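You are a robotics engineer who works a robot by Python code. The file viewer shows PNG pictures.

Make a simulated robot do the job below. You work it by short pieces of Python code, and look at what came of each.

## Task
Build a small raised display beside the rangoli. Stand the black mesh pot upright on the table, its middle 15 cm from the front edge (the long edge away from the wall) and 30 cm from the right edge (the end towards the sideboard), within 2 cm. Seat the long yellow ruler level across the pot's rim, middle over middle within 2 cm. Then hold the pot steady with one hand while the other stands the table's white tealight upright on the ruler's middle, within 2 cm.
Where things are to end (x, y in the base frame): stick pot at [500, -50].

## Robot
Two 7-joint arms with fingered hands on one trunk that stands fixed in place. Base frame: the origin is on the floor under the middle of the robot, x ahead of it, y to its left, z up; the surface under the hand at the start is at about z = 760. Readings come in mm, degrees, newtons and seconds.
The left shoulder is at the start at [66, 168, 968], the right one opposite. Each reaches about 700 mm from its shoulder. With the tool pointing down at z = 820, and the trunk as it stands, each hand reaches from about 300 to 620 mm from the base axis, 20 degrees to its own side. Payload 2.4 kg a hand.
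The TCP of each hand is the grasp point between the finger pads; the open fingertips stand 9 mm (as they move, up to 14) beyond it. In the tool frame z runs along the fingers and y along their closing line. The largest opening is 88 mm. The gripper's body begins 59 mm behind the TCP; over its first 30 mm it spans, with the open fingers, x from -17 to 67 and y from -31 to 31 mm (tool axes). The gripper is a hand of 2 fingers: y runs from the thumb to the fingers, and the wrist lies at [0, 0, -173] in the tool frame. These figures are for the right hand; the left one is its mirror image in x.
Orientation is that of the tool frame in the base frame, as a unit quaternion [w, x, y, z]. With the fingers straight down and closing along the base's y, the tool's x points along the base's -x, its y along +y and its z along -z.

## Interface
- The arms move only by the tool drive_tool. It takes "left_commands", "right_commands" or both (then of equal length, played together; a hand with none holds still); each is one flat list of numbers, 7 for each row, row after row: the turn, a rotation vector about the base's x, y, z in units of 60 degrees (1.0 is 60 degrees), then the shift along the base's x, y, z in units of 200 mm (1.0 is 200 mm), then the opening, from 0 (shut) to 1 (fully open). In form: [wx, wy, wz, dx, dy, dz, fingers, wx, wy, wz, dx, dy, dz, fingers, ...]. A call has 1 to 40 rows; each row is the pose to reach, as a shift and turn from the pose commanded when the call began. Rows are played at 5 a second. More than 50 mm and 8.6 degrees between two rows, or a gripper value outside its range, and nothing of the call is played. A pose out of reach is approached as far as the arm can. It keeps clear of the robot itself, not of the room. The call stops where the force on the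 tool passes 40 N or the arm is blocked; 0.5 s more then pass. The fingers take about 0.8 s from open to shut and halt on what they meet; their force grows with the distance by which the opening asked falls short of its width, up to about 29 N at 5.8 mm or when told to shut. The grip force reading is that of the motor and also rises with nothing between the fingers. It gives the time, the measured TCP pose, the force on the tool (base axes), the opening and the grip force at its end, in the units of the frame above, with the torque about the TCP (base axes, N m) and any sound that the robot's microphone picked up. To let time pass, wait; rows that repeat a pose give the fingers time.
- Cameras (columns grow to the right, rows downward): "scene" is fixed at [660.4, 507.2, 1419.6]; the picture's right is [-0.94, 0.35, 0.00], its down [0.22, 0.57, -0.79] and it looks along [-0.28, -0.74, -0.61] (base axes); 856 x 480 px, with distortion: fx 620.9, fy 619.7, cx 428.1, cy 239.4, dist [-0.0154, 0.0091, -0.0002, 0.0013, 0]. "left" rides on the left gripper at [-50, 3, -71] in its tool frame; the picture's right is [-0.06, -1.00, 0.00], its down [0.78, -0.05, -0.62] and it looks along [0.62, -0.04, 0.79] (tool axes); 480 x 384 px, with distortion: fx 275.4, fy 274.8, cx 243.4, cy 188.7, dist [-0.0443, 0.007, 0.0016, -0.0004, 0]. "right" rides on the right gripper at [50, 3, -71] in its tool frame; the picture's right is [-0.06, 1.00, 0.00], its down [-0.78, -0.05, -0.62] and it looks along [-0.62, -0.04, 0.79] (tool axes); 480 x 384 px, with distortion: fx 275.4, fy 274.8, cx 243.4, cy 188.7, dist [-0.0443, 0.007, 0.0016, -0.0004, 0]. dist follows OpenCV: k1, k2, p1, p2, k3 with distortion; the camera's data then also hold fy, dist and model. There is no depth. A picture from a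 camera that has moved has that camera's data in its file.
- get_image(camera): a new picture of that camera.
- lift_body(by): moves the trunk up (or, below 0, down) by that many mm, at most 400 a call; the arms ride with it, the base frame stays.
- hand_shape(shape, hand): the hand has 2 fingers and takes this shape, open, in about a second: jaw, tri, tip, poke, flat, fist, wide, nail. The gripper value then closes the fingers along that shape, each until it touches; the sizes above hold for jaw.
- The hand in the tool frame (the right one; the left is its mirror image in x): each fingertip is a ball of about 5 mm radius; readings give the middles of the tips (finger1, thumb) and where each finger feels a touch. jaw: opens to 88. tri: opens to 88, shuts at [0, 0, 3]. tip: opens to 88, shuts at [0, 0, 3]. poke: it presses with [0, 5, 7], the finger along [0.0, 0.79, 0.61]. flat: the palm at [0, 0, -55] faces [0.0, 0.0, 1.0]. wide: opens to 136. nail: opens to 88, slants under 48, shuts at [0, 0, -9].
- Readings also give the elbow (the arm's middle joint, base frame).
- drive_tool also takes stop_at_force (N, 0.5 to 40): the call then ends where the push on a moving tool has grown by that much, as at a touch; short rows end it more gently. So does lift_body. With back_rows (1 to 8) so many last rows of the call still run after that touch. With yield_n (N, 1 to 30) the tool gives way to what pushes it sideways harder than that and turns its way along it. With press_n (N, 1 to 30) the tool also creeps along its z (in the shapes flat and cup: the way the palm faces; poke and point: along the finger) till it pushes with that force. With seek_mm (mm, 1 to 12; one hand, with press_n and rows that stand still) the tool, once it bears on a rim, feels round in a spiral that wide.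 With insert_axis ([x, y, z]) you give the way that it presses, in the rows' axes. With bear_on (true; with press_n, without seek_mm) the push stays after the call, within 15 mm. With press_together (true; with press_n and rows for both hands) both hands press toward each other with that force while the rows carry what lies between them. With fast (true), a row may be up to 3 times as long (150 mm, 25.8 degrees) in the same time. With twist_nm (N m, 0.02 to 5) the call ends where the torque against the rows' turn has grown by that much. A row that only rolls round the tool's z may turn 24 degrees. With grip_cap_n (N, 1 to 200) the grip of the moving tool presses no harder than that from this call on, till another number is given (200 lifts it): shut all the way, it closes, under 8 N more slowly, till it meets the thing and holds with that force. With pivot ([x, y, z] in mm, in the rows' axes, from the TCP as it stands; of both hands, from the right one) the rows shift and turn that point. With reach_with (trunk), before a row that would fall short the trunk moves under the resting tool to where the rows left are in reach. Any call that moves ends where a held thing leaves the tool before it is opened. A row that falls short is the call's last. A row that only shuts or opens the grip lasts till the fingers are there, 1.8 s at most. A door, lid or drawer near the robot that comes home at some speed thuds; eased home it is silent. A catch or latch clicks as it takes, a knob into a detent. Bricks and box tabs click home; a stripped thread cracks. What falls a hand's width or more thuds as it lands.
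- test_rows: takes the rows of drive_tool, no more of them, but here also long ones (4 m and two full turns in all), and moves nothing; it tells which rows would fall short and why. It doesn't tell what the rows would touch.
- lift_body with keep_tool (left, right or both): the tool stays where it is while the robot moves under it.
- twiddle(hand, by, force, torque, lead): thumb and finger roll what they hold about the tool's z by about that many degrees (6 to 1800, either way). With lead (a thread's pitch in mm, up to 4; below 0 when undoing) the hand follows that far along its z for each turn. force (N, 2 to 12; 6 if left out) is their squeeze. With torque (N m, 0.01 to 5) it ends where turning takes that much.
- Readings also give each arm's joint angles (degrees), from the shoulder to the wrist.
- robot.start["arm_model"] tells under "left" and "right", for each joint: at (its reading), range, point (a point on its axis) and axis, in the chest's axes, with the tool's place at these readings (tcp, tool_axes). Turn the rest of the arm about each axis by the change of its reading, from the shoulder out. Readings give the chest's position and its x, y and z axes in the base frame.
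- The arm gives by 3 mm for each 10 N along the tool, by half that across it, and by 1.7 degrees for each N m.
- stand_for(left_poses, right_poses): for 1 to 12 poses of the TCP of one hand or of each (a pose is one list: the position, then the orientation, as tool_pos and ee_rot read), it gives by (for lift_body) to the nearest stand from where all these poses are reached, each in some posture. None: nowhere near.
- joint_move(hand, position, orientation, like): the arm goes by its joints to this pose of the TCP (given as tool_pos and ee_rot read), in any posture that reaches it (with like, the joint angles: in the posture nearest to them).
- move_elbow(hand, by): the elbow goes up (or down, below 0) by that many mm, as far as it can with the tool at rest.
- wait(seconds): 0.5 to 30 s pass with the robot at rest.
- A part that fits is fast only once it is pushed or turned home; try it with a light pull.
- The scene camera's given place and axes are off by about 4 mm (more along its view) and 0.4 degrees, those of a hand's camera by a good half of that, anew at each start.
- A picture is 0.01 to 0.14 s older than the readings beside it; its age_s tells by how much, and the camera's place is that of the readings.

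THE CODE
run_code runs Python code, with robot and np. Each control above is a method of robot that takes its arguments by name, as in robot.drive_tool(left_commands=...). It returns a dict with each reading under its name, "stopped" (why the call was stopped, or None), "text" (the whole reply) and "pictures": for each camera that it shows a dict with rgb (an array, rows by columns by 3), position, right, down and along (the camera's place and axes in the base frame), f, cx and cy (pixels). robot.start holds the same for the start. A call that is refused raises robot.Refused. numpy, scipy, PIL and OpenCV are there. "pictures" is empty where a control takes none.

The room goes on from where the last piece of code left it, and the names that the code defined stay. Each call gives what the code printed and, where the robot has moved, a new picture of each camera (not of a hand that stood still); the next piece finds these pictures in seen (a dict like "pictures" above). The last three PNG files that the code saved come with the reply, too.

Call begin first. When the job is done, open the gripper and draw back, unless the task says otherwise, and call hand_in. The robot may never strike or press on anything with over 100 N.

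Request:
begin()

```text
The code runs in /workdir/runs/start0.
t: 0.0
left_tool_pos: [354.2, 57.4, 1134.8]
left_ee_rot: [0.0, 0.0, 1.0, -0.001]
left_ft_force: [-0.9, -0.1, 0.3]
left_moment: [0.02, -0.01, 0.01]
left_opening: 87.6
left_gripper_force: 0.2
left_shape: jaw
left_fingertips: [[0.1, 49.0, 2.9], [-0.1, -50.1, 2.9]]
left_joint angles: [156.9, 19.4, -100.2, 70.4, -41.3, 115.1, -32.5]
left_elbow: [216.2, 233.4, 1186.5]
right_tool_pos: [360.1, -202.6, 1113.1]
right_ee_rot: [0.0, 0.0, 1.0, 0.0]
right_ft_force: [0.0, 0.6, 0.0]
right_moment: [0.0, 0.0, -0.01]
right_opening: 87.8
right_gripper_force: 0.0
right_shape: jaw
right_fingertips: [[0.4, 48.8, 4.0], [1.0, -49.4, 3.0]]
right_joint angles: [165.3, 40.0, -117.4, 80.6, 134.1, -115.3, -51.4]
right_elbow: [174.1, -320.6, 1165.0]
trunk travel left (down, up): [-200.0, 650.0]
chest position: [50.1, -0.8, 970.8]
chest axes: [[0.9821, -0.0001, -0.1883], [0.0002, 1.0, 0.0006], [0.1883, -0.0006, 0.9821]]
at 0 s; pictures: scene, right, left
```

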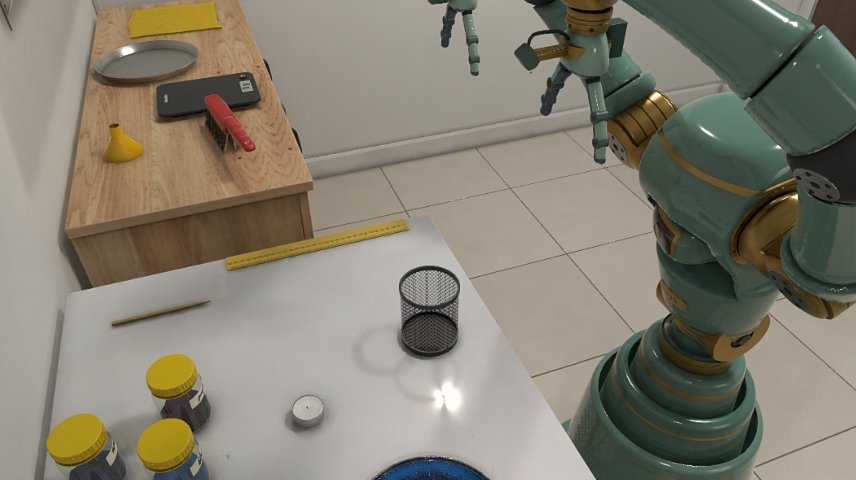

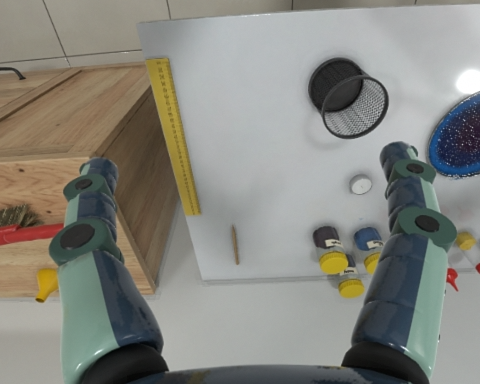

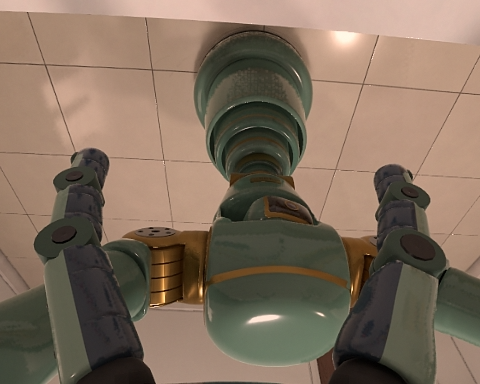

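```python
import cv2, json
from PIL import Image
from scipy.spatial.transform import Rotation as R
S=robot.start
print(S.keys())
for k,p in S['pictures'].items():
    print(k,{a:(b if a!='rgb' else b.shape) for a,b in p.items()})
print(S['arm_model'])
def ray(p,u,v):
    K=np.array([[p['f'],0,p['cx']],[0,p.get('fy',p['f']),p['cy']],[0,0,1.]])
    d=np.array(p.get('dist',[0]*5),float)
    x,y=cv2.undistortPoints(np.array([[[u,v]]],float),K,d)[0,0]
    r=x*np.array(p['right'])+y*np.array(p['down'])+np.array(p['along'])
    return np.array(p['position'],float),r/np.linalg.norm(r)
def onz(p,u,v,z=760):
    o,r=ray(p,u,v); return o+r*(z-o[2])/r[2]
def proj(p,P):
    P=np.atleast_2d(np.array(P,float))-np.array(p['position'])
    M=np.array([p['right'],p['down'],p['along']],float)
    c=P@np.linalg.inv(M)
    K=np.array([[p['f'],0,p['cx']],[0,p.get('fy',p['f']),p['cy']],[0,0,1.]])
    return cv2.projectPoints(c,np.zeros(3),np.zeros(3),K,np.array(p.get('dist',[0]*5),float))[0][:,0,:]
def crop(p,box,s,name,pts=None):
    x0,y0,x1,y1=box
    im=cv2.resize(np.ascontiguousarray(p['rgb'][y0:y1,x0:x1]),None,fx=s,fy=s,interpolation=cv2.INTER_CUBIC)
    if pts is not None:
        for u,v in pts:
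            cv2.circle(im,(int(round((u-x0+.5)*s-.5)),int(round((v-y0+.5)*s-.5))),1,(255,0,0),-1)
    Image.fromarray(im).save(name)
P0=S['pictures']
crop(P0['scene'],(200,190,520,450),4,'a.png')
crop(P0['right'],(120,0,480,310),3,'b.png')
```

```text
dict_keys(['stopped', 'text', 't', 'left_tool_pos', 'left_ee_rot', 'left_ft_force', 'left_moment', 'left_opening', 'left_gripper_force', 'left_shape', 'left_fingertips', 'left_joint angles', 'left_elbow', 'right_tool_pos', 'right_ee_rot', 'right_ft_force', 'right_moment', 'right_opening', 'right_gripper_force', 'right_shape', 'right_fingertips', 'right_joint angles', 'right_elbow', 'trunk travel left (down, up)', 'chest position', 'chest axes', 'pictures', 'arm_model'])
scene {'position': array([ 660.4,  507.2, 1419.6]), 'right': array([-0.9355,  0.3534,  0.    ]), 'down': array([ 0.2162,  0.5722, -0.7911]), 'along': array([-0.2796, -0.7401, -0.6117]), 'f': 620.9, 'cx': 428.1, 'cy': 239.4, 'fy': 619.7, 'dist': array([-0.0154,  0.0091, -0.0002,  0.0013,  0.    ]), 'model': 'radial', 'age_s': 0.035, 'rgb': (480, 856, 3)}
right {'position': array([ 307.9, -199.7, 1185.6]), 'right': array([ 5.950e-02,  9.982e-01, -9.000e-04]), 'down': array([ 0.784 , -0.0461,  0.619 ]), 'along': array([ 0.6178, -0.0375, -0.7854]), 'f': 275.4, 'cx': 243.4, 'cy': 188.7, 'fy': 274.8, 'dist': array([-0.0443,  0.007 ,  0.0016, -0.0004,  0.    ]), 'model': 'radial', 'age_s': 0.025, 'rgb': (384, 480, 3)}
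left {'position': array([ 403.4,   61.1, 1206.2]), 'right': array([ 0.0627, -0.9981, -0.0016]), 'down': array([-0.7833, -0.0502,  0.6197]), 'along': array([-0.6185, -0.0375, -0.7849]), 'f': 275.4, 'cx': 243.4, 'cy': 188.7, 'fy': 274.8, 'dist': array([-0.0443,  0.007 ,  0.0016, -0.0004,  0.    ]), 'model': 'radial', 'age_s': 0.033, 'rgb': (384, 480, 3)}
{'left': {'at': [156.88, 19.38, -100.23, 70.42, -41.34, 115.12, -32.51], 'range': [[-66.0, 170.0], [-23.0, 147.0], [-147.0, 147.0], [2.0, 144.0], [-164.0, 164.0], [-115.0, 115.0], [-172.0, 172.0]], 'point': [[16.5, 104.3, -0.1], [16.5, 168.4, -0.2], [46.3, 195.4, 70.3], [123.8, 232.8, 241.1], [162.4, 189.0, 302.2], [229.7, 59.4, 388.7], [240.2, 59.4, 334.7]], 'axis': [[-0.0001, -1.0, 0.0006], [-0.9211, 0.0003, 0.3894], [-0.3673, -0.3323, -0.8687], [0.8835, 0.1671, -0.4375], [-0.3969, 0.7632, -0.51], [0.8276, 0.5378, 0.1608], [-0.1909, 0.0004, 0.9816]], 'slides': [False, False, False, False, False, False, False], 'tcp': [262.8, 59.4, 218.8], 'tool_axes': [[-0.9816, -0.0004, -0.1909], [-0.0003, 1.0, -0.0005], [0.1909, -0.0004, -0.9816]]}, 'right': {'at': [165.32, 40.04, -117.44, 80.57, 134.07, -115.25, -51.42], 'range': [[-66.0, 170.0], [-23.0, 147.0], [-147.0, 147.0], [2.0, 144.0], [-164.0, 164.0], [-115.0, 115.0], [-172.0, 172.0]], 'point': [[16.5, -103.1, 0.0], [16.5, -167.2, 0.0], [32.0, -219.4, 60.2], [84.4, -322.4, 212.6], [135.8, -297.7, 274.9], [239.7, -201.8, 368.7], [250.2, -201.9, 314.7]], 'axis': [[-0.0001, -1.0, 0.0006], [0.9683, -0.0003, -0.2499], [0.1913, -0.6428, 0.7417], [-0.7853, 0.3532, 0.5086], [0.6123, 0.5652, 0.5529], [0.6124, -0.7813, 0.1205], [0.1911, -0.0016, -0.9816]], 'slides': [False, False, False, False, False, False, False], 'tcp': [272.8, -202.1, 198.8], 'tool_axes': [[-0.9816, -0.0006, -0.1911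], [-0.0003, 1.0, -0.0017], [0.1911, -0.0016, -0.9816]]}}
at 0 s; pictures: a.png, b.png
```

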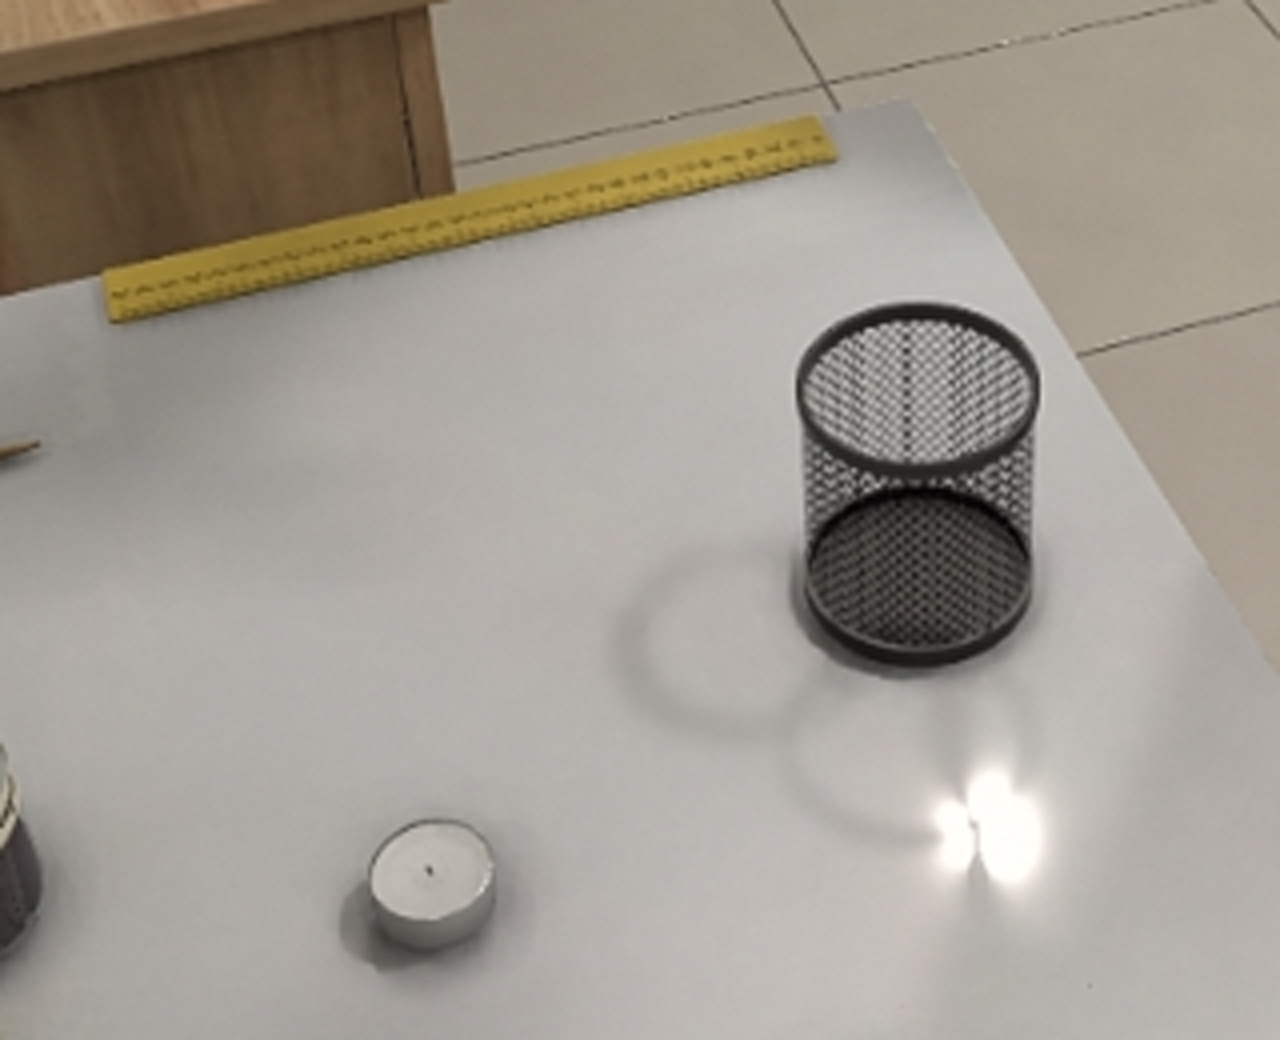

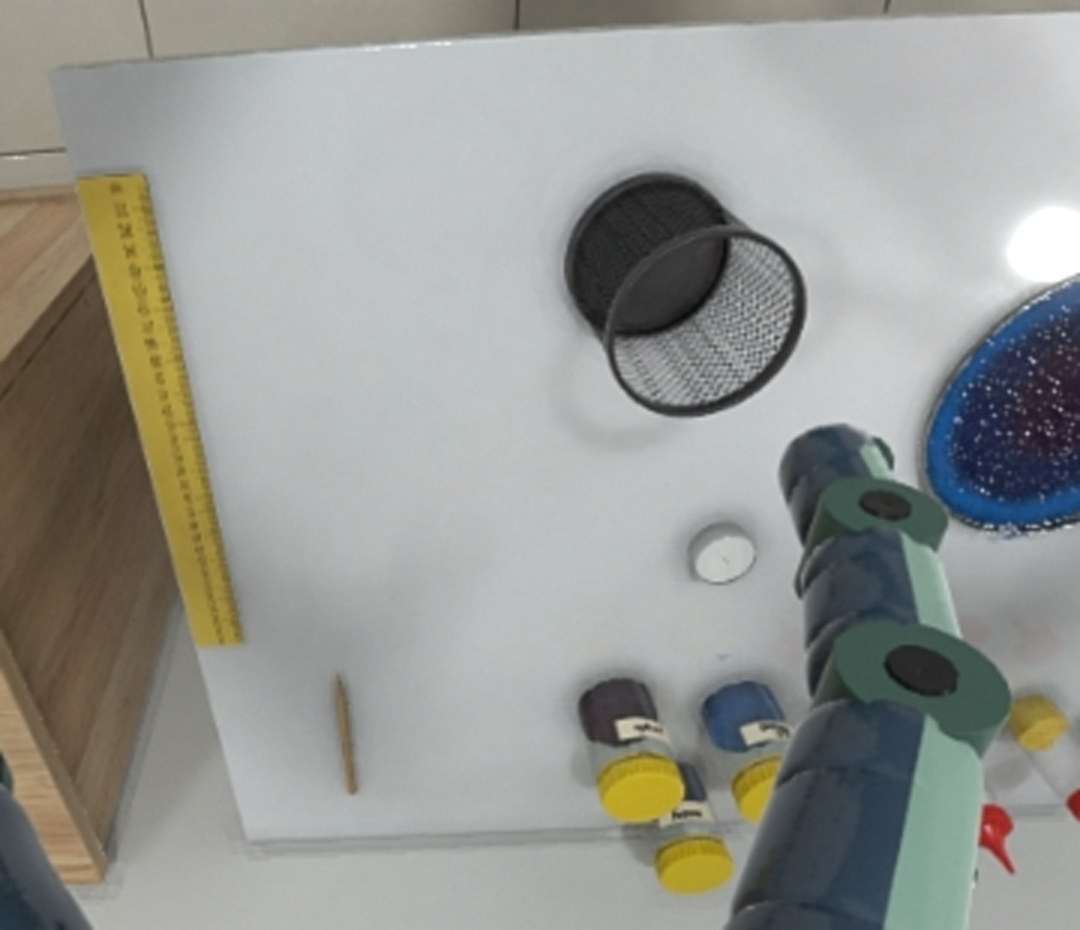

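```python
np.set_printoptions(precision=1,suppress=True)
def un(box,s,x,y): return ((x+.5)/s-.5+box[0],(y+.5)/s-.5+box[1])
A=lambda x,y:un((200,190),4,x,y)
B=lambda x,y:un((120,0),3,x,y)
def tri(*obs):
    M=np.zeros((3,3));b=np.zeros(3);L=[]
    for p,(u,v) in obs:
        o,r=ray(p,u,v);Q=np.eye(3)-np.outer(r,r);M+=Q;b+=Q@o;L.append((o,Q))
    X=np.linalg.solve(M,b)
    return X,[round(float(np.linalg.norm(Q@(X-o))),1) for o,Q in L]
sc,rc=P0['scene'],P0['right']
for n,a,b in [('corner',(908,99),(51,69)),('r1',(815,115),(78,178)),('r2',(838,160),(145,174)),('r3',(110,322),(243,643)),('r4',(103,270),(196,646)),('wick',(430,872),(724,561)),('pot top',(918,388),(706,320)),('pot bot',(918,575),(648,255))]:
    print(n,tri((sc,A(*a)),(rc,B(*b))),onz(sc,*A(*a)),onz(rc,*B(*b)))
print(onz(rc,*B(1070,12)),onz(rc,*B(250,840)),onz(sc,594,478),onz(sc,68,293))
from scipy.optimize import least_squares
def circ(p,pts,z):
    X=np.array([onz(p,*q,z)[:2] for q in pts])
    s=least_squares(lambda c:np.linalg.norm(X-c[:2],axis=1)-c[2],[*X.mean(0),30]);return s.x
for z in (850,860,870):
    print(z,circ(sc,[A(*q) for q in [(797,388),(918,302),(1041,388),(918,474)]],z),circ(rc,[B(*q) for q in [(605,338),(730,225),(806,300),(690,417)]],z))
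print(circ(rc,[B(*q) for q in [(565,268),(655,172),(590,203),(580,315),(715,195)]],765))
print('tea',circ(sc,[A(*q) for q in [(369,872),(432,819),(496,870),(432,922)]],776))
print('plate',[onz(rc,*B(*q)) for q in [(920,450),(1000,535),(1075,275),(960,355)]])
print('jars',[onz(rc,*B(*q)) for q in [(615,680),(740,682)]])
```

```text
corner (array([ 344.5, -340.3,  777.5]), [1.4, 1.4]) [ 334.9 -362.1  760. ] [ 347.4 -347.2  760. ]
r1 (array([ 388.7, -339.1,  780.9]), [1.5, 1.5]) [ 378.8 -365.3  760. ] [ 394.3 -347.3  760. ]
r2 (array([ 389.4, -308.3,  778. ]), [2.0, 2.0]) [ 380.3 -329.3  760. ] [ 394.8 -314.4  760. ]
r3 (array([ 694.4, -311.7,  773.4]), [1.0, 1.0]) [ 695.7 -330.   760. ] [ 705.8 -314.7  760. ]
r4 (array([ 693.3, -343.8,  775.5]), [0.9, 0.9]) [ 694.6 -365.5  760. ] [ 706.7 -348.6  760. ]
wick (array([632.2,   1.6, 781.3]), [1.5, 1.5]) [630.1 -14.  760. ] [651.   11.7 760. ]
pot top (array([441.4, -71. , 861.8]), [0.8, 0.8]) [ 400.6 -175.9  760. ] [484.4 -30.9 760. ]
pot bot (array([442.3, -70.4, 773.1]), [1.6, 1.6]) [436.6 -81.2 760. ] [448.1 -67.  760. ]
[347.5 107.  760. ] [ 946.5 -346.5  760. ] [339.3 201.8 760. ] [ 937.  -361.8  760. ]
850 [435.1 -84.3  42.8] [450.6 -66.7  42.3]
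860 [439.1 -73.9  42. ] [446.4 -70.6  41.1]
870 [443.  -63.5  41.3] [442.1 -74.6  39.8]
[448.1 -69.2  41.6]
tea [629.8  -2.1  19.9]
plate [array([572. , 114.3, 760. ]), array([639.5, 190.5, 760. ]), array([467.6, 162.1, 760. ]), array([511.1, 116.1, 760. ])]
jars [array([759.3, -46.6, 760. ]), array([767.4,  47.5, 760. ])]
at 0 s; pictures: none, as the robot has not moved
```

```python
def q2R(q): return R.from_quat([q[1],q[2],q[3],q[0]])
def R2q(r):
    x,y,z,w=r.as_quat(); return [float(w),float(x),float(y),float(z)]
DOWN=q2R([0,0,1,0])
def ori(yaw=0,tilt=0,roll=0):
    # roll about tool z first; tilt: fingers lean toward heading 'yaw'
    return R.from_euler('z',yaw,degrees=True)*R.from_euler('y',-tilt,degrees=True)*R.from_euler('z',roll,degrees=True)*DOWN
def pose(p,r): return [float(x) for x in p]+R2q(r)
def sf(**k):
    try:
        r=robot.stand_for(**k); return r['text']
    except robot.Refused as e: return 'REF '+str(e)
print('ruler',sf(right_poses=[pose([550,-331,765],ori())]))
print('ruler put',sf(right_poses=[pose([500,-50,865],ori())]))
print('pot',sf(right_poses=[pose([447,-68,840],ori())]))
for t in (0,15,30,45):
    print('tea',t,sf(right_poses=[pose([632,0,770],ori(0,t))]),'|',sf(right_poses=[pose([632,0,770],ori(16,t))]),'|',sf(left_poses=[pose([632,0,770],ori(-16,t,180))]))
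for yaw in (-90,-60,-45,-30):
  for t in (45,60,75):
    print('hold L',yaw,t,sf(left_poses=[pose([500,-50,810],ori(yaw,t,180))]))
```

```text
ruler by: -100.0
ruler put by: 0.0
pot by: 0.0
tea 0 by: None | by: None | by: None
tea 15 by: None | by: None | by: None
tea 30 by: -100.0 | by: -100.0 | by: -100.0
tea 45 by: -200.0 | by: -200.0 | by: -200.0
hold L -90 45 by: -100.0
hold L -90 60 by: -100.0
hold L -90 75 by: -100.0
hold L -60 45 by: 0.0
hold L -60 60 by: 0.0
hold L -60 75 by: 0.0
hold L -45 45 by: 0.0
hold L -45 60 by: 0.0
hold L -45 75 by: 0.0
hold L -30 45 by: 0.0
hold L -30 60 by: 0.0
hold L -30 75 by: 0.0
at 0 s; pictures: scene
```

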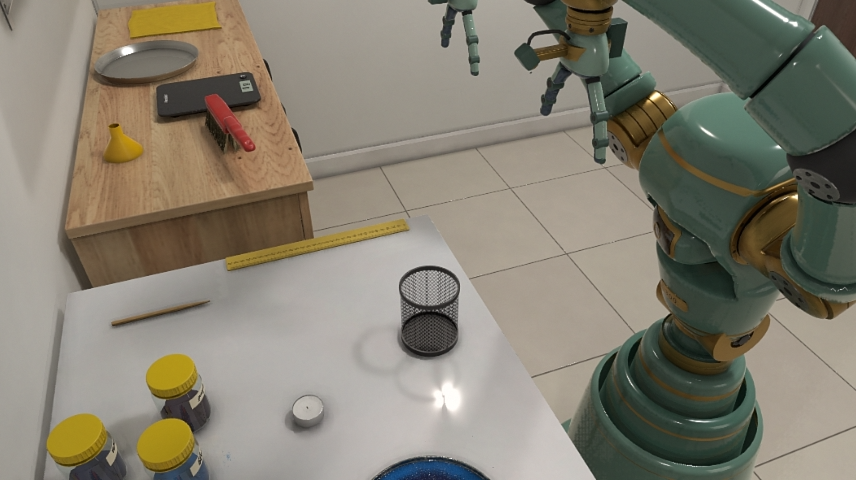

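```python
ST=dict(S)
def upd(r):
    for k,v in r.items():
        if k!='pictures': ST[k]=v
    return r
def cur(h): return np.array(ST[h+'_tool_pos'],float),q2R(ST[h+'_ee_rot'])
GR={'left':1.0,'right':1.0}
def rows(h,p=None,r=None,g=None,step=35,dstep=7,n=None,hold=0,d=None):
    p0,r0=cur(h)
    dp=np.zeros(3) if p is None else np.array(p,float)-p0
    if d is not None: dp=np.array(d,float)
    w=np.zeros(3) if r is None else (r*r0.inv()).as_rotvec(degrees=True)
    if n is None: n=max(1,int(np.ceil(max(np.linalg.norm(dp)/step,np.linalg.norm(w)/dstep))))
    g=GR[h] if g is None else g
    out=[]
    for i in list(range(1,n+1))+[n]*hold:
        out+=list(w*i/n/60)+list(dp*i/n/200)+[g]
    return [float(x) for x in out]
def show(r,hs=('left','right')):
    print('t',r.get('t'),'stopped:',r.get('stopped'))
    for h in hs:
        if h+'_tool_pos' in r:
            print(' ',h,r[h+'_tool_pos'],r[h+'_ee_rot'],'F',r[h+'_ft_force'],'M',r[h+'_moment'],'open',r[h+'_opening'],'gf',r[h+'_gripper_force'],'\n     J',r[h+'_joint angles'],'elb',r[h+'_elbow'])
    for l in r['text'].split('\n'):
        if any(s in l for s in('sound','touch','heard','short','feel')): print('  >',l)
def test(h,*a,**k):
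    r=robot.test_rows(**{h+'_commands':rows(h,*a,**k)}); print(r['text']); return r
def mv(h,p=None,r=None,g=None,step=35,dstep=7,n=None,hold=0,d=None,quiet=False,**k):
    c=rows(h,p,r,g,step,dstep,n,hold,d)
    res=upd(robot.drive_tool(**{h+'_commands':c},**k))
    if g is not None: GR[h]=g
    if not quiet: show(res,(h,))
    return res
test('left',[380,220,1080],ori(0,0,170))
test('left',[380,220,1080],ori(0,0,-170))
test('right',[400,-200,1000],ori())
test('right',[447,-68,840],ori())
```

```text
every row is in reach
left fingertips at the last pose, as now bent (base frame): [[369.0, 173.0, 1078.0], [386.0, 271.0, 1078.0]]
left hand would fall short: row 20, 21, 22, 23, 24, 25 (row 20: joint 6, 7 at its end (1 is at the shoulder); short by 8.0 mm and 7.0 degrees; another posture of the arm reaches the last pose; with reach_with the robot looks for a place from which the rows are in reach)
left fingertips at the last pose, as now bent (base frame): [[386.0, 173.0, 1078.0], [369.0, 271.0, 1078.0]]
every row is in reach
right fingertips at the last pose, as now bent (base frame): [[398.0, -151.0, 997.0], [398.0, -249.0, 998.0]]
every row is in reach
right fingertips at the last pose, as now bent (base frame): [[445.0, -19.0, 837.0], [445.0, -117.0, 838.0]]
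at 0 s; pictures: scene
```

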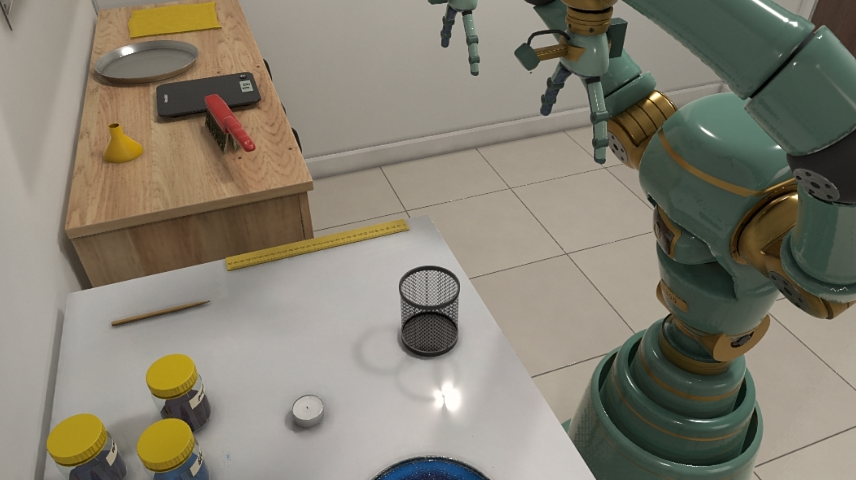

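```python
r=mv('left',[380,220,1080],ori(0,0,170))
r=mv('right',[400,-110,1000],ori())
```

```text
t 6.1 stopped: None
  left [377.3, 221.7, 1082.3] [0.0, 0.996, -0.087, 0.001] F [-0.4, -0.4, -1.3] M [0.04, 0.02, -0.02] open 87.6 gf 0.1 
     J [162.8, 43.5, -120.1, 83.5, -49.6, 111.2, 115.8] elb [178.8, 336.7, 1147.5]
t 8.3 stopped: None
  right [400.0, -110.4, 1001.4] [-0.001, 0.0, 1.0, -0.001] F [0.4, 0.3, 0.0] M [0.01, -0.01, 0.02] open 87.8 gf 0.0 
     J [149.9, 33.6, -113.9, 94.2, 129.7, -94.1, -36.7] elb [230.6, -296.8, 1139.7]
at 8 s; pictures: scene, right, left
```

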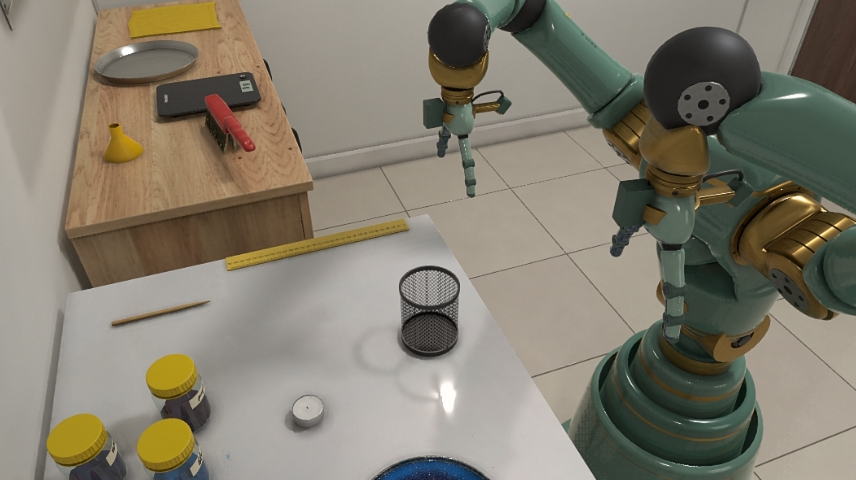

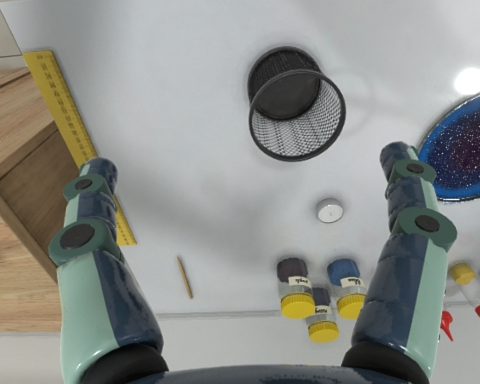

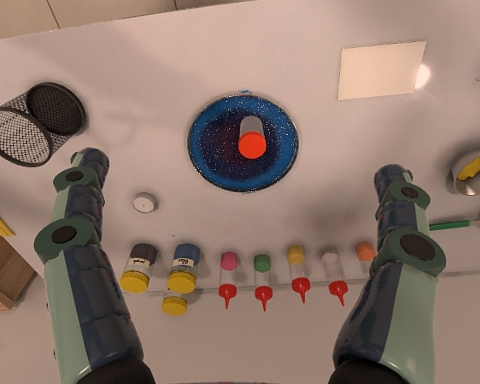

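```python
P1=dict(seen)
crop(P1['left'],(0,0,480,330),3,'a.png')
crop(P1['right'],(220,30,380,240),6,'b.png')
```

```text
at 8 s; pictures: a.png, b.png
```

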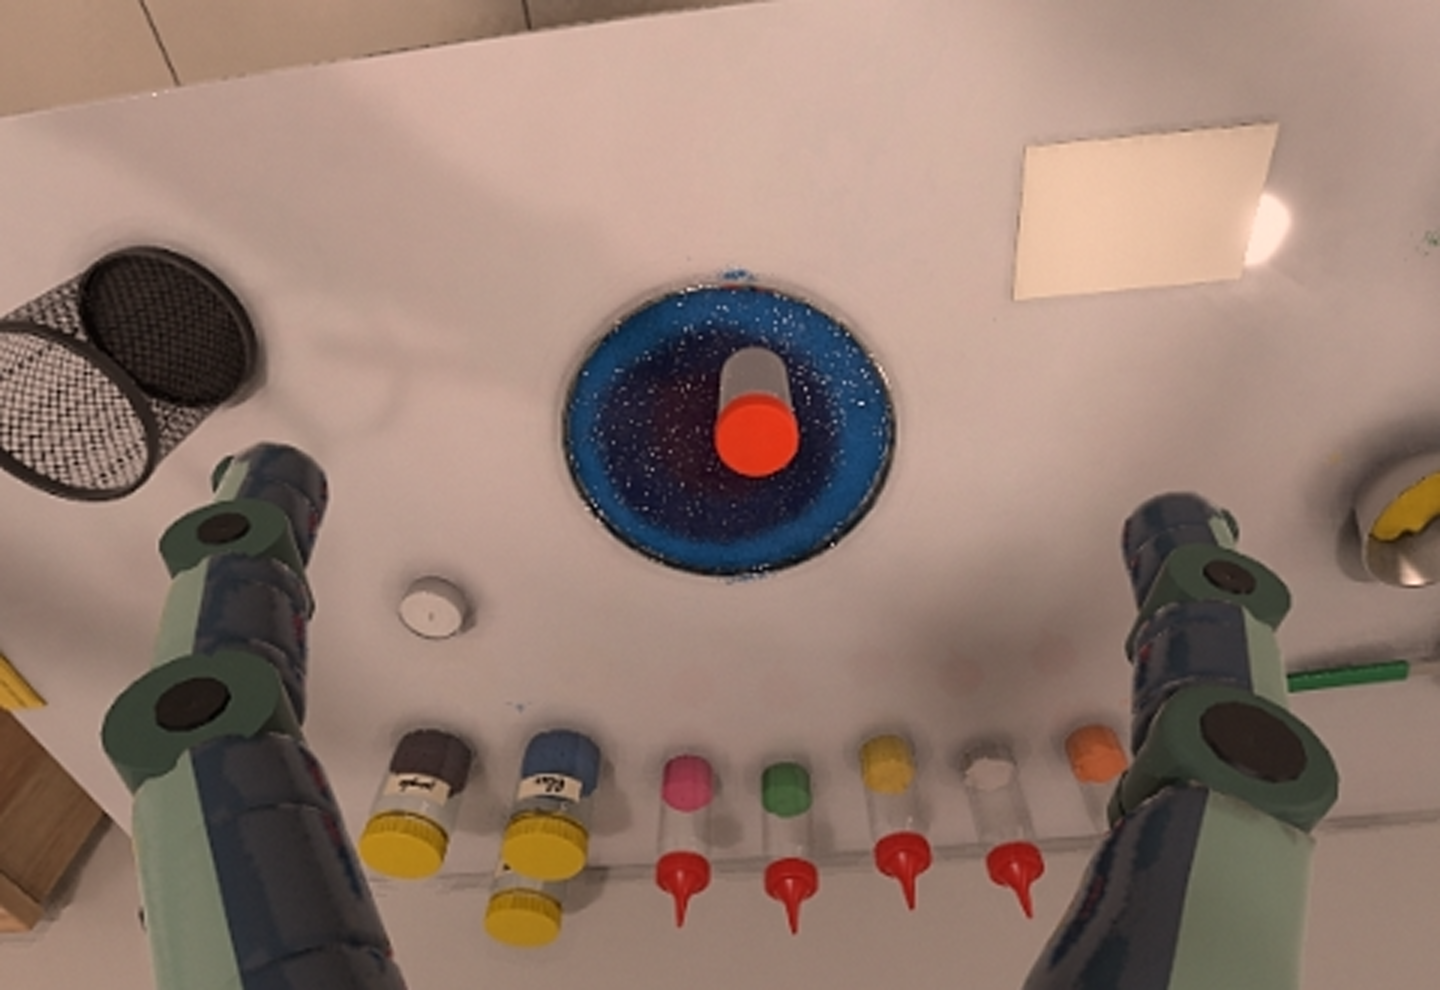

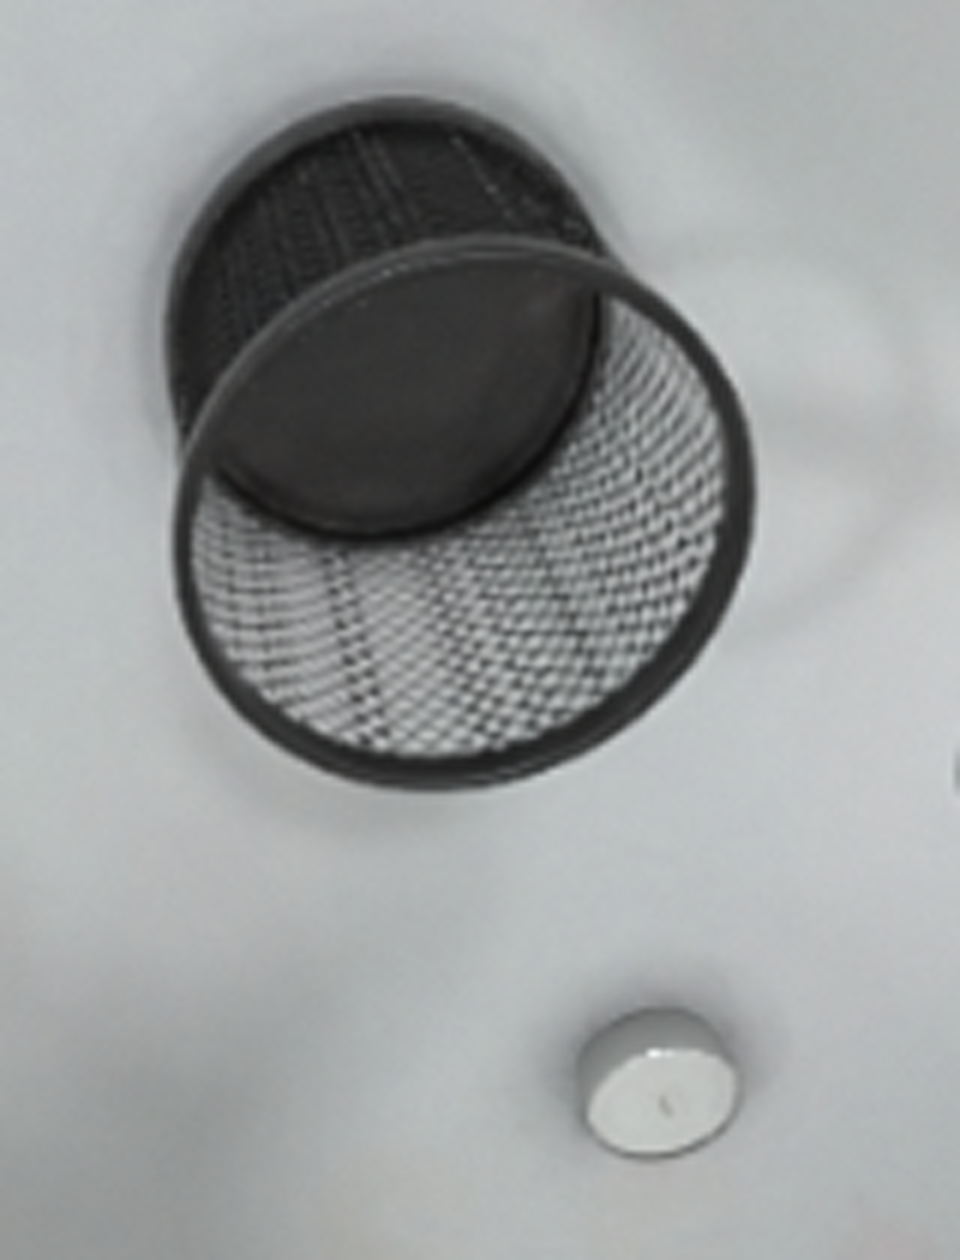

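```python
lc,rc1=P1['left'],P1['right']
C=lambda x,y:un((0,0),3,x,y)
D=lambda x,y:un((220,30),6,x,y)
print('wick',tri((rc,B(724,561)),(rc1,D(666,1104)),(lc,C(431,616))))
top=[D(*q) for q in [(172,540),(490,232),(757,490),(440,790),(240,350),(680,320),(670,690),(240,705)]]
for z in (850,855,860,865):
    print(z,circ(rc1,top,z),circ(rc,[B(*q) for q in [(605,338),(730,225),(806,300),(690,417)]],z),circ(lc,[C(*q) for q in [(15,322),(100,352),(160,445),(100,501),(20,470)]],z))
for z in (760,765,770):
    print(z,circ(rc1,[D(*q) for q in [(165,340),(400,95),(250,170),(550,170),(180,430)]],z),circ(lc,[C(*q) for q in [(140,245),(225,285),(259,350),(235,400),(85,275)]],z))
print('tube base',onz(lc,*C(753,378),765),[onz(lc,*C(757,437),z) for z in (820,840,860,880)])
print('plate',circ(lc,[C(*q) for q in [(562,430),(730,283),(897,425),(730,577)]],765))
print('edge',onz(lc,*C(0,119)),onz(lc,*C(770,2)))
print('tea',circ(rc1,[D(*q) for q in [(585,1110),(660,1050),(740,1090),(650,1160)]],775))
```

```text
wick (array([640. ,   5.7, 773.9]), [0.8, 1.0, 0.4])
850 [451.6 -67.   42.2] [450.6 -66.7  42.3] [451.5 -70.   41.5]
855 [449.3 -67.9  41.2] [448.5 -68.6  41.7] [449.5 -65.1  40.8]
860 [447.  -68.8  40.3] [446.4 -70.6  41.1] [447.4 -60.2  40.1]
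865 [444.7 -69.7  39.3] [444.2 -72.6  40.4] [445.4 -55.3  39.5]
760 [451.7 -67.6  41.6] [451.1 -70.8  43.1]
765 [450.  -68.2  40.9] [449.5 -67.   42.5]
770 [448.4 -68.8  40.2] [448.  -63.2  42. ]
tube base [509.5 217.9 765. ] [array([513. , 218.3, 820. ]), array([501.8, 218.9, 840. ]), array([490.6, 219.5, 860. ]), array([479.4, 220.1, 880. ])]
plate [548.6 201.4  89.5]
edge [348.6 -97.1 760. ] [349.5 240.6 760. ]
tea [639.    5.3  19.1]
at 8 s; pictures: none, as the robot has not moved
```

```python
def intool(p,h,u,v,xt):
    P,Rr=cur(h);o,r=ray(p,u,v);o=Rr.inv().apply(o-P);r=Rr.inv().apply(r)
    return o+r*(xt-o[0])/r[0]
for q in [(84,184),(78,236),(415,168),(425,223)]:
    print([intool(rc1,'right',*q,x) for x in (8,10,12)])
for q in [(100,158),(117,175),(115,200),(118,250),(150,310),(163,345),(380,155),(387,200),(385,245),(355,320)]:
    print(q,intool(rc1,'right',*q,0))
r=upd(robot.hand_shape(shape='wide',hand='right'));show(r,('right',));print(r['right_fingertips'])
r=mv('right',[450.5,-68,920],ori())
```

```text
[array([  8. , -43.1, -12.8]), array([ 10. , -40.9, -15.6]), array([ 12. , -38.7, -18.4])]
[array([  8. , -35.3, -32.2]), array([ 10. , -33.5, -34.1]), array([ 12. , -31.7, -36. ])]
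[array([  8. ,  46.3, -12.8]), array([ 10. ,  44.3, -15.6]), array([ 12. ,  42.3, -18.4])]
[array([  8. ,  38.7, -32.7]), array([ 10. ,  37. , -34.5]), array([ 12. ,  35.4, -36.4])]
(100, 158) [  0.  -53.2  14.5]
(117, 175) [  0.  -42.2   2.6]
(115, 200) [  0.  -37.9 -10.7]
(118, 250) [  0.  -30.  -29.8]
(150, 310) [ -0.  -18.  -45.2]
(163, 345) [ -0.  -13.9 -51.8]
(380, 155) [ 0.  46.7  6.9]
(387, 200) [  0.   39.6 -16.1]
(385, 245) [  0.   32.9 -31.5]
(355, 320) [  0.   20.7 -48.4]
t 9.2 stopped: None
  right [399.9, -110.6, 1001.7] [-0.001, 0.0, 1.0, 0.0] F [0.3, -0.2, 0.4] M [0.0, 0.05, 0.03] open 136.1 gf 0.1 
     J [150.0, 33.7, -113.9, 94.2, 129.7, -94.2, -36.8] elb [231.1, -296.6, 1142.8]
[[0.5, 71.9, -12.7], [0.7, -71.5, -13.4]]
t 10.5 stopped: None
  right [450.0, -66.6, 918.0] [-0.001, 0.0, 1.0, -0.001] F [0.5, 0.0, -1.0] M [0.01, -0.02, 0.01] open 136.1 gf 0.1 
     J [137.7, 23.7, -117.9, 88.0, 124.2, -82.0, -36.7] elb [279.8, -253.3, 1111.5]
at 11 s; pictures: scene, right
```

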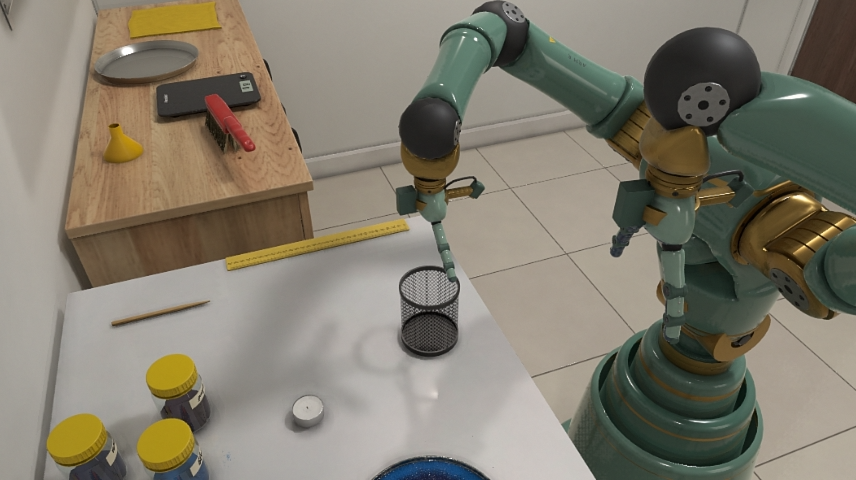

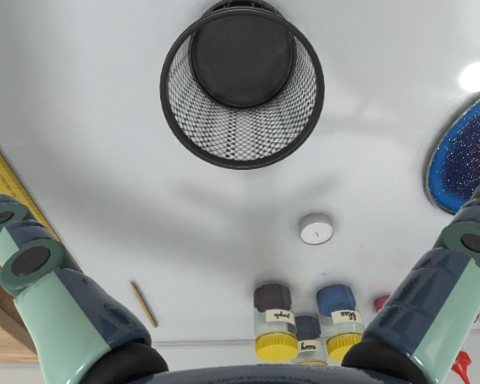

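```python
P2=dict(seen);rc2=P2['right']
def rimpts(p,c0,z,r0=41.5,angs=range(0,360,10),thr=None,span=5):
    g=cv2.cvtColor(p['rgb'],cv2.COLOR_RGB2GRAY).astype(np.float32)
    from scipy.ndimage import map_coordinates
    out=[]
    for a in angs:
        rr=np.arange(r0-span,r0+span,.1);a=np.radians(a)
        uv=proj(p,np.c_[c0[0]+rr*np.cos(a),c0[1]+rr*np.sin(a),np.full_like(rr,z)])
        if uv.min()<2: continue
        s=map_coordinates(g,[uv[:,1],uv[:,0]],order=1)
        d=np.gradient(np.convolve(s,np.ones(7)/7,'same'))[5:-5];i=d.argmax()+5
        if s[-1]-s.min()>70: out.append(uv[i])
    return out
pts=rimpts(rc2,(450.5,-68),853,angs=range(-140,141,10))
crop(rc2,(140,0,350,190),5,'a.png',pts)
for z in (850,853,856): print(z,circ(rc2,pts,z),circ(rc1,top,z))
r=mv('right',[450.5,-68,875],ori(),g=0.8);print(r['right_fingertips'])
```

```text
850 [451.3 -68.   42.6] [451.6 -67.   42.2]
853 [450.2 -67.9  41.7] [450.2 -67.6  41.6]
856 [449.1 -67.8  40.8] [448.8 -68.1  41. ]
t 11.4 stopped: None
  right [449.1, -69.8, 876.7] [0.001, -0.001, 1.0, 0.0] F [-0.5, -0.5, -0.2] M [0.01, 0.01, 0.02] open 110.2 gf 0.1 
     J [133.5, 24.9, -119.3, 92.0, 119.5, -76.4, -34.1] elb [289.9, -262.1, 1095.5]
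[[0.2, 59.4, -2.7], [0.6, -59.7, -4.2]]
at 12 s; pictures: scene, right, a.png
```

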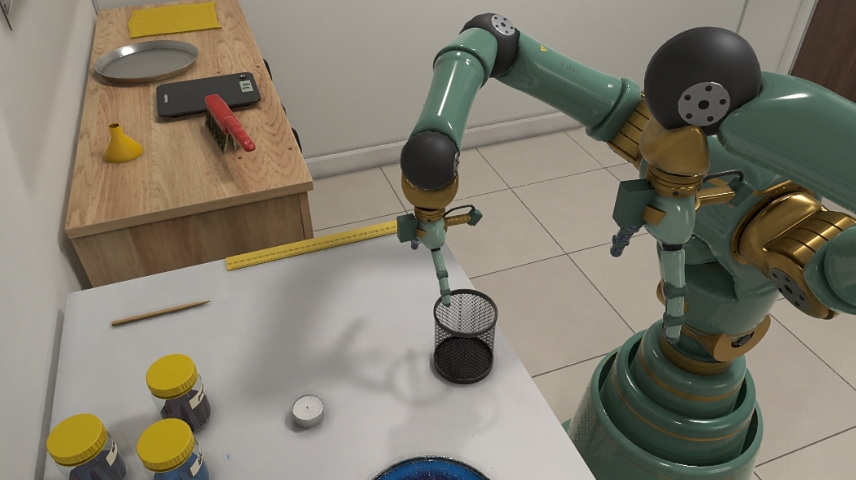

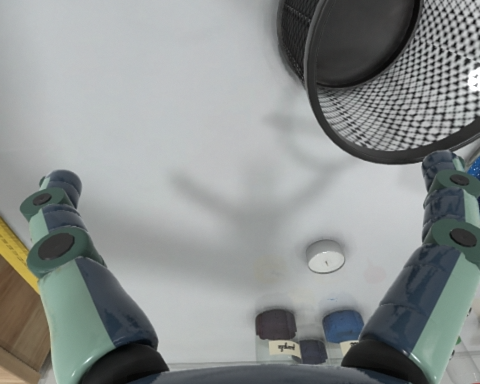

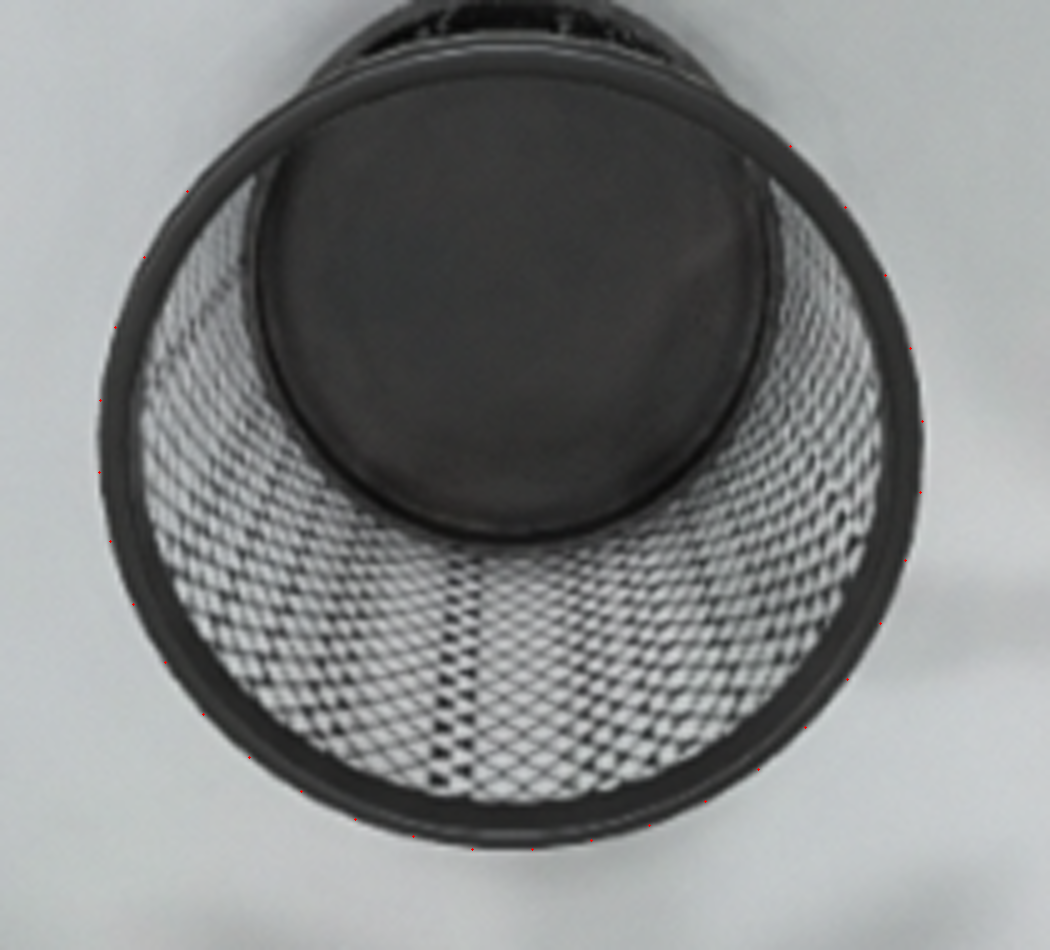

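```python
print(r['text'])
P3=dict(seen)
r=upd(robot.wait(seconds=1.5));print(r['text'])
a=robot.get_image(camera='scene')['pictures']['scene'];b=robot.get_image(camera='right')['pictures']['right'];c=robot.get_image(camera='left')['pictures']['left']
crop(a,(380,200,540,400),5,'a.png');crop(b,(240,0,480,200),4,'b.png');crop(c,(0,0,240,240),4,'c.png')
print(np.abs(a['rgb'].astype(int)-P3['scene']['rgb'])[280:390,420:510].mean())
```

```text
t: 11.4
left_tool_pos: [375.9, 221.8, 1082.7]
left_ee_rot: [0.0, 0.996, -0.087, 0.001]
left_ft_force: [-0.5, 0.8, -0.1]
left_moment: [0.02, -0.02, 0.03]
left_opening: 87.6
left_gripper_force: 0.1
left_shape: jaw
left_fingertips: [[0.1, 49.0, 2.9], [-0.1, -50.1, 2.9]]
left_joint angles: [162.8, 43.7, -120.1, 83.9, -49.6, 111.0, 116.0]
left_elbow: [175.9, 337.3, 1150.1]
right_tool_pos: [449.1, -69.8, 876.7]
right_ee_rot: [0.001, -0.001, 1.0, 0.0]
right_ft_force: [-0.5, -0.5, -0.2]
right_moment: [0.01, 0.01, 0.02]
right_opening: 110.2
right_gripper_force: 0.1
right_shape: wide
right_fingertips: [[0.2, 59.4, -2.7], [0.6, -59.7, -4.2]]
right_joint angles: [133.5, 24.9, -119.3, 92.0, 119.5, -76.4, -34.1]
right_elbow: [289.9, -262.1, 1095.5]
right joints allow a turn about the tool's z of: [220.0, -140.0]
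trunk travel left (down, up): [-200.0, 650.0]
chest position: [49.0, 1.0, 972.5]
chest axes: [[0.9822, -0.0001, -0.1878], [0.0, 1.0, -0.0005], [0.1878, 0.0005, 0.9822]]
t: 13.1
left_tool_pos: [376.0, 221.9, 1082.6]
left_ee_rot: [0.0, 0.996, -0.087, 0.001]
left_ft_force: [-0.5, -0.8, -0.5]
left_mean force: [0.21, -0.1, -0.13]
left_moment: [0.03, -0.01, 0.0]
left_opening: 87.6
left_gripper_force: 0.1
left_shape: jaw
left_fingertips: [[0.1, 49.0, 2.9], [-0.1, -50.1, 2.9]]
left_joint angles: [162.8, 43.7, -120.1, 83.9, -49.6, 111.0, 116.0]
left_elbow: [175.9, 337.3, 1150.1]
right_tool_pos: [449.1, -69.7, 876.8]
right_ee_rot: [0.001, -0.001, 1.0, 0.0]
right_ft_force: [0.9, -0.3, 0.6]
right_mean force: [-0.17, 0.29, -0.05]
right_moment: [0.03, 0.02, -0.04]
right_opening: 108.5
right_gripper_force: 0.1
right_shape: wide
right_fingertips: [[0.2, 59.4, -2.7], [0.6, -59.2, -2.8]]
right_joint angles: [133.5, 24.9, -119.3, 92.0, 119.6, -76.4, -34.1]
right_elbow: [289.9, -262.1, 1095.5]
trunk travel left (down, up): [-200.0, 650.0]
chest position: [49.1, 1.0, 972.5]
chest axes: [[0.9822, -0.0001, -0.1879], [0.0, 1.0, -0.0005], [0.1879, 0.0005, 0.9822]]
40.28713804713805
at 13 s; pictures: scene, a.png, b.png, c.png
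```

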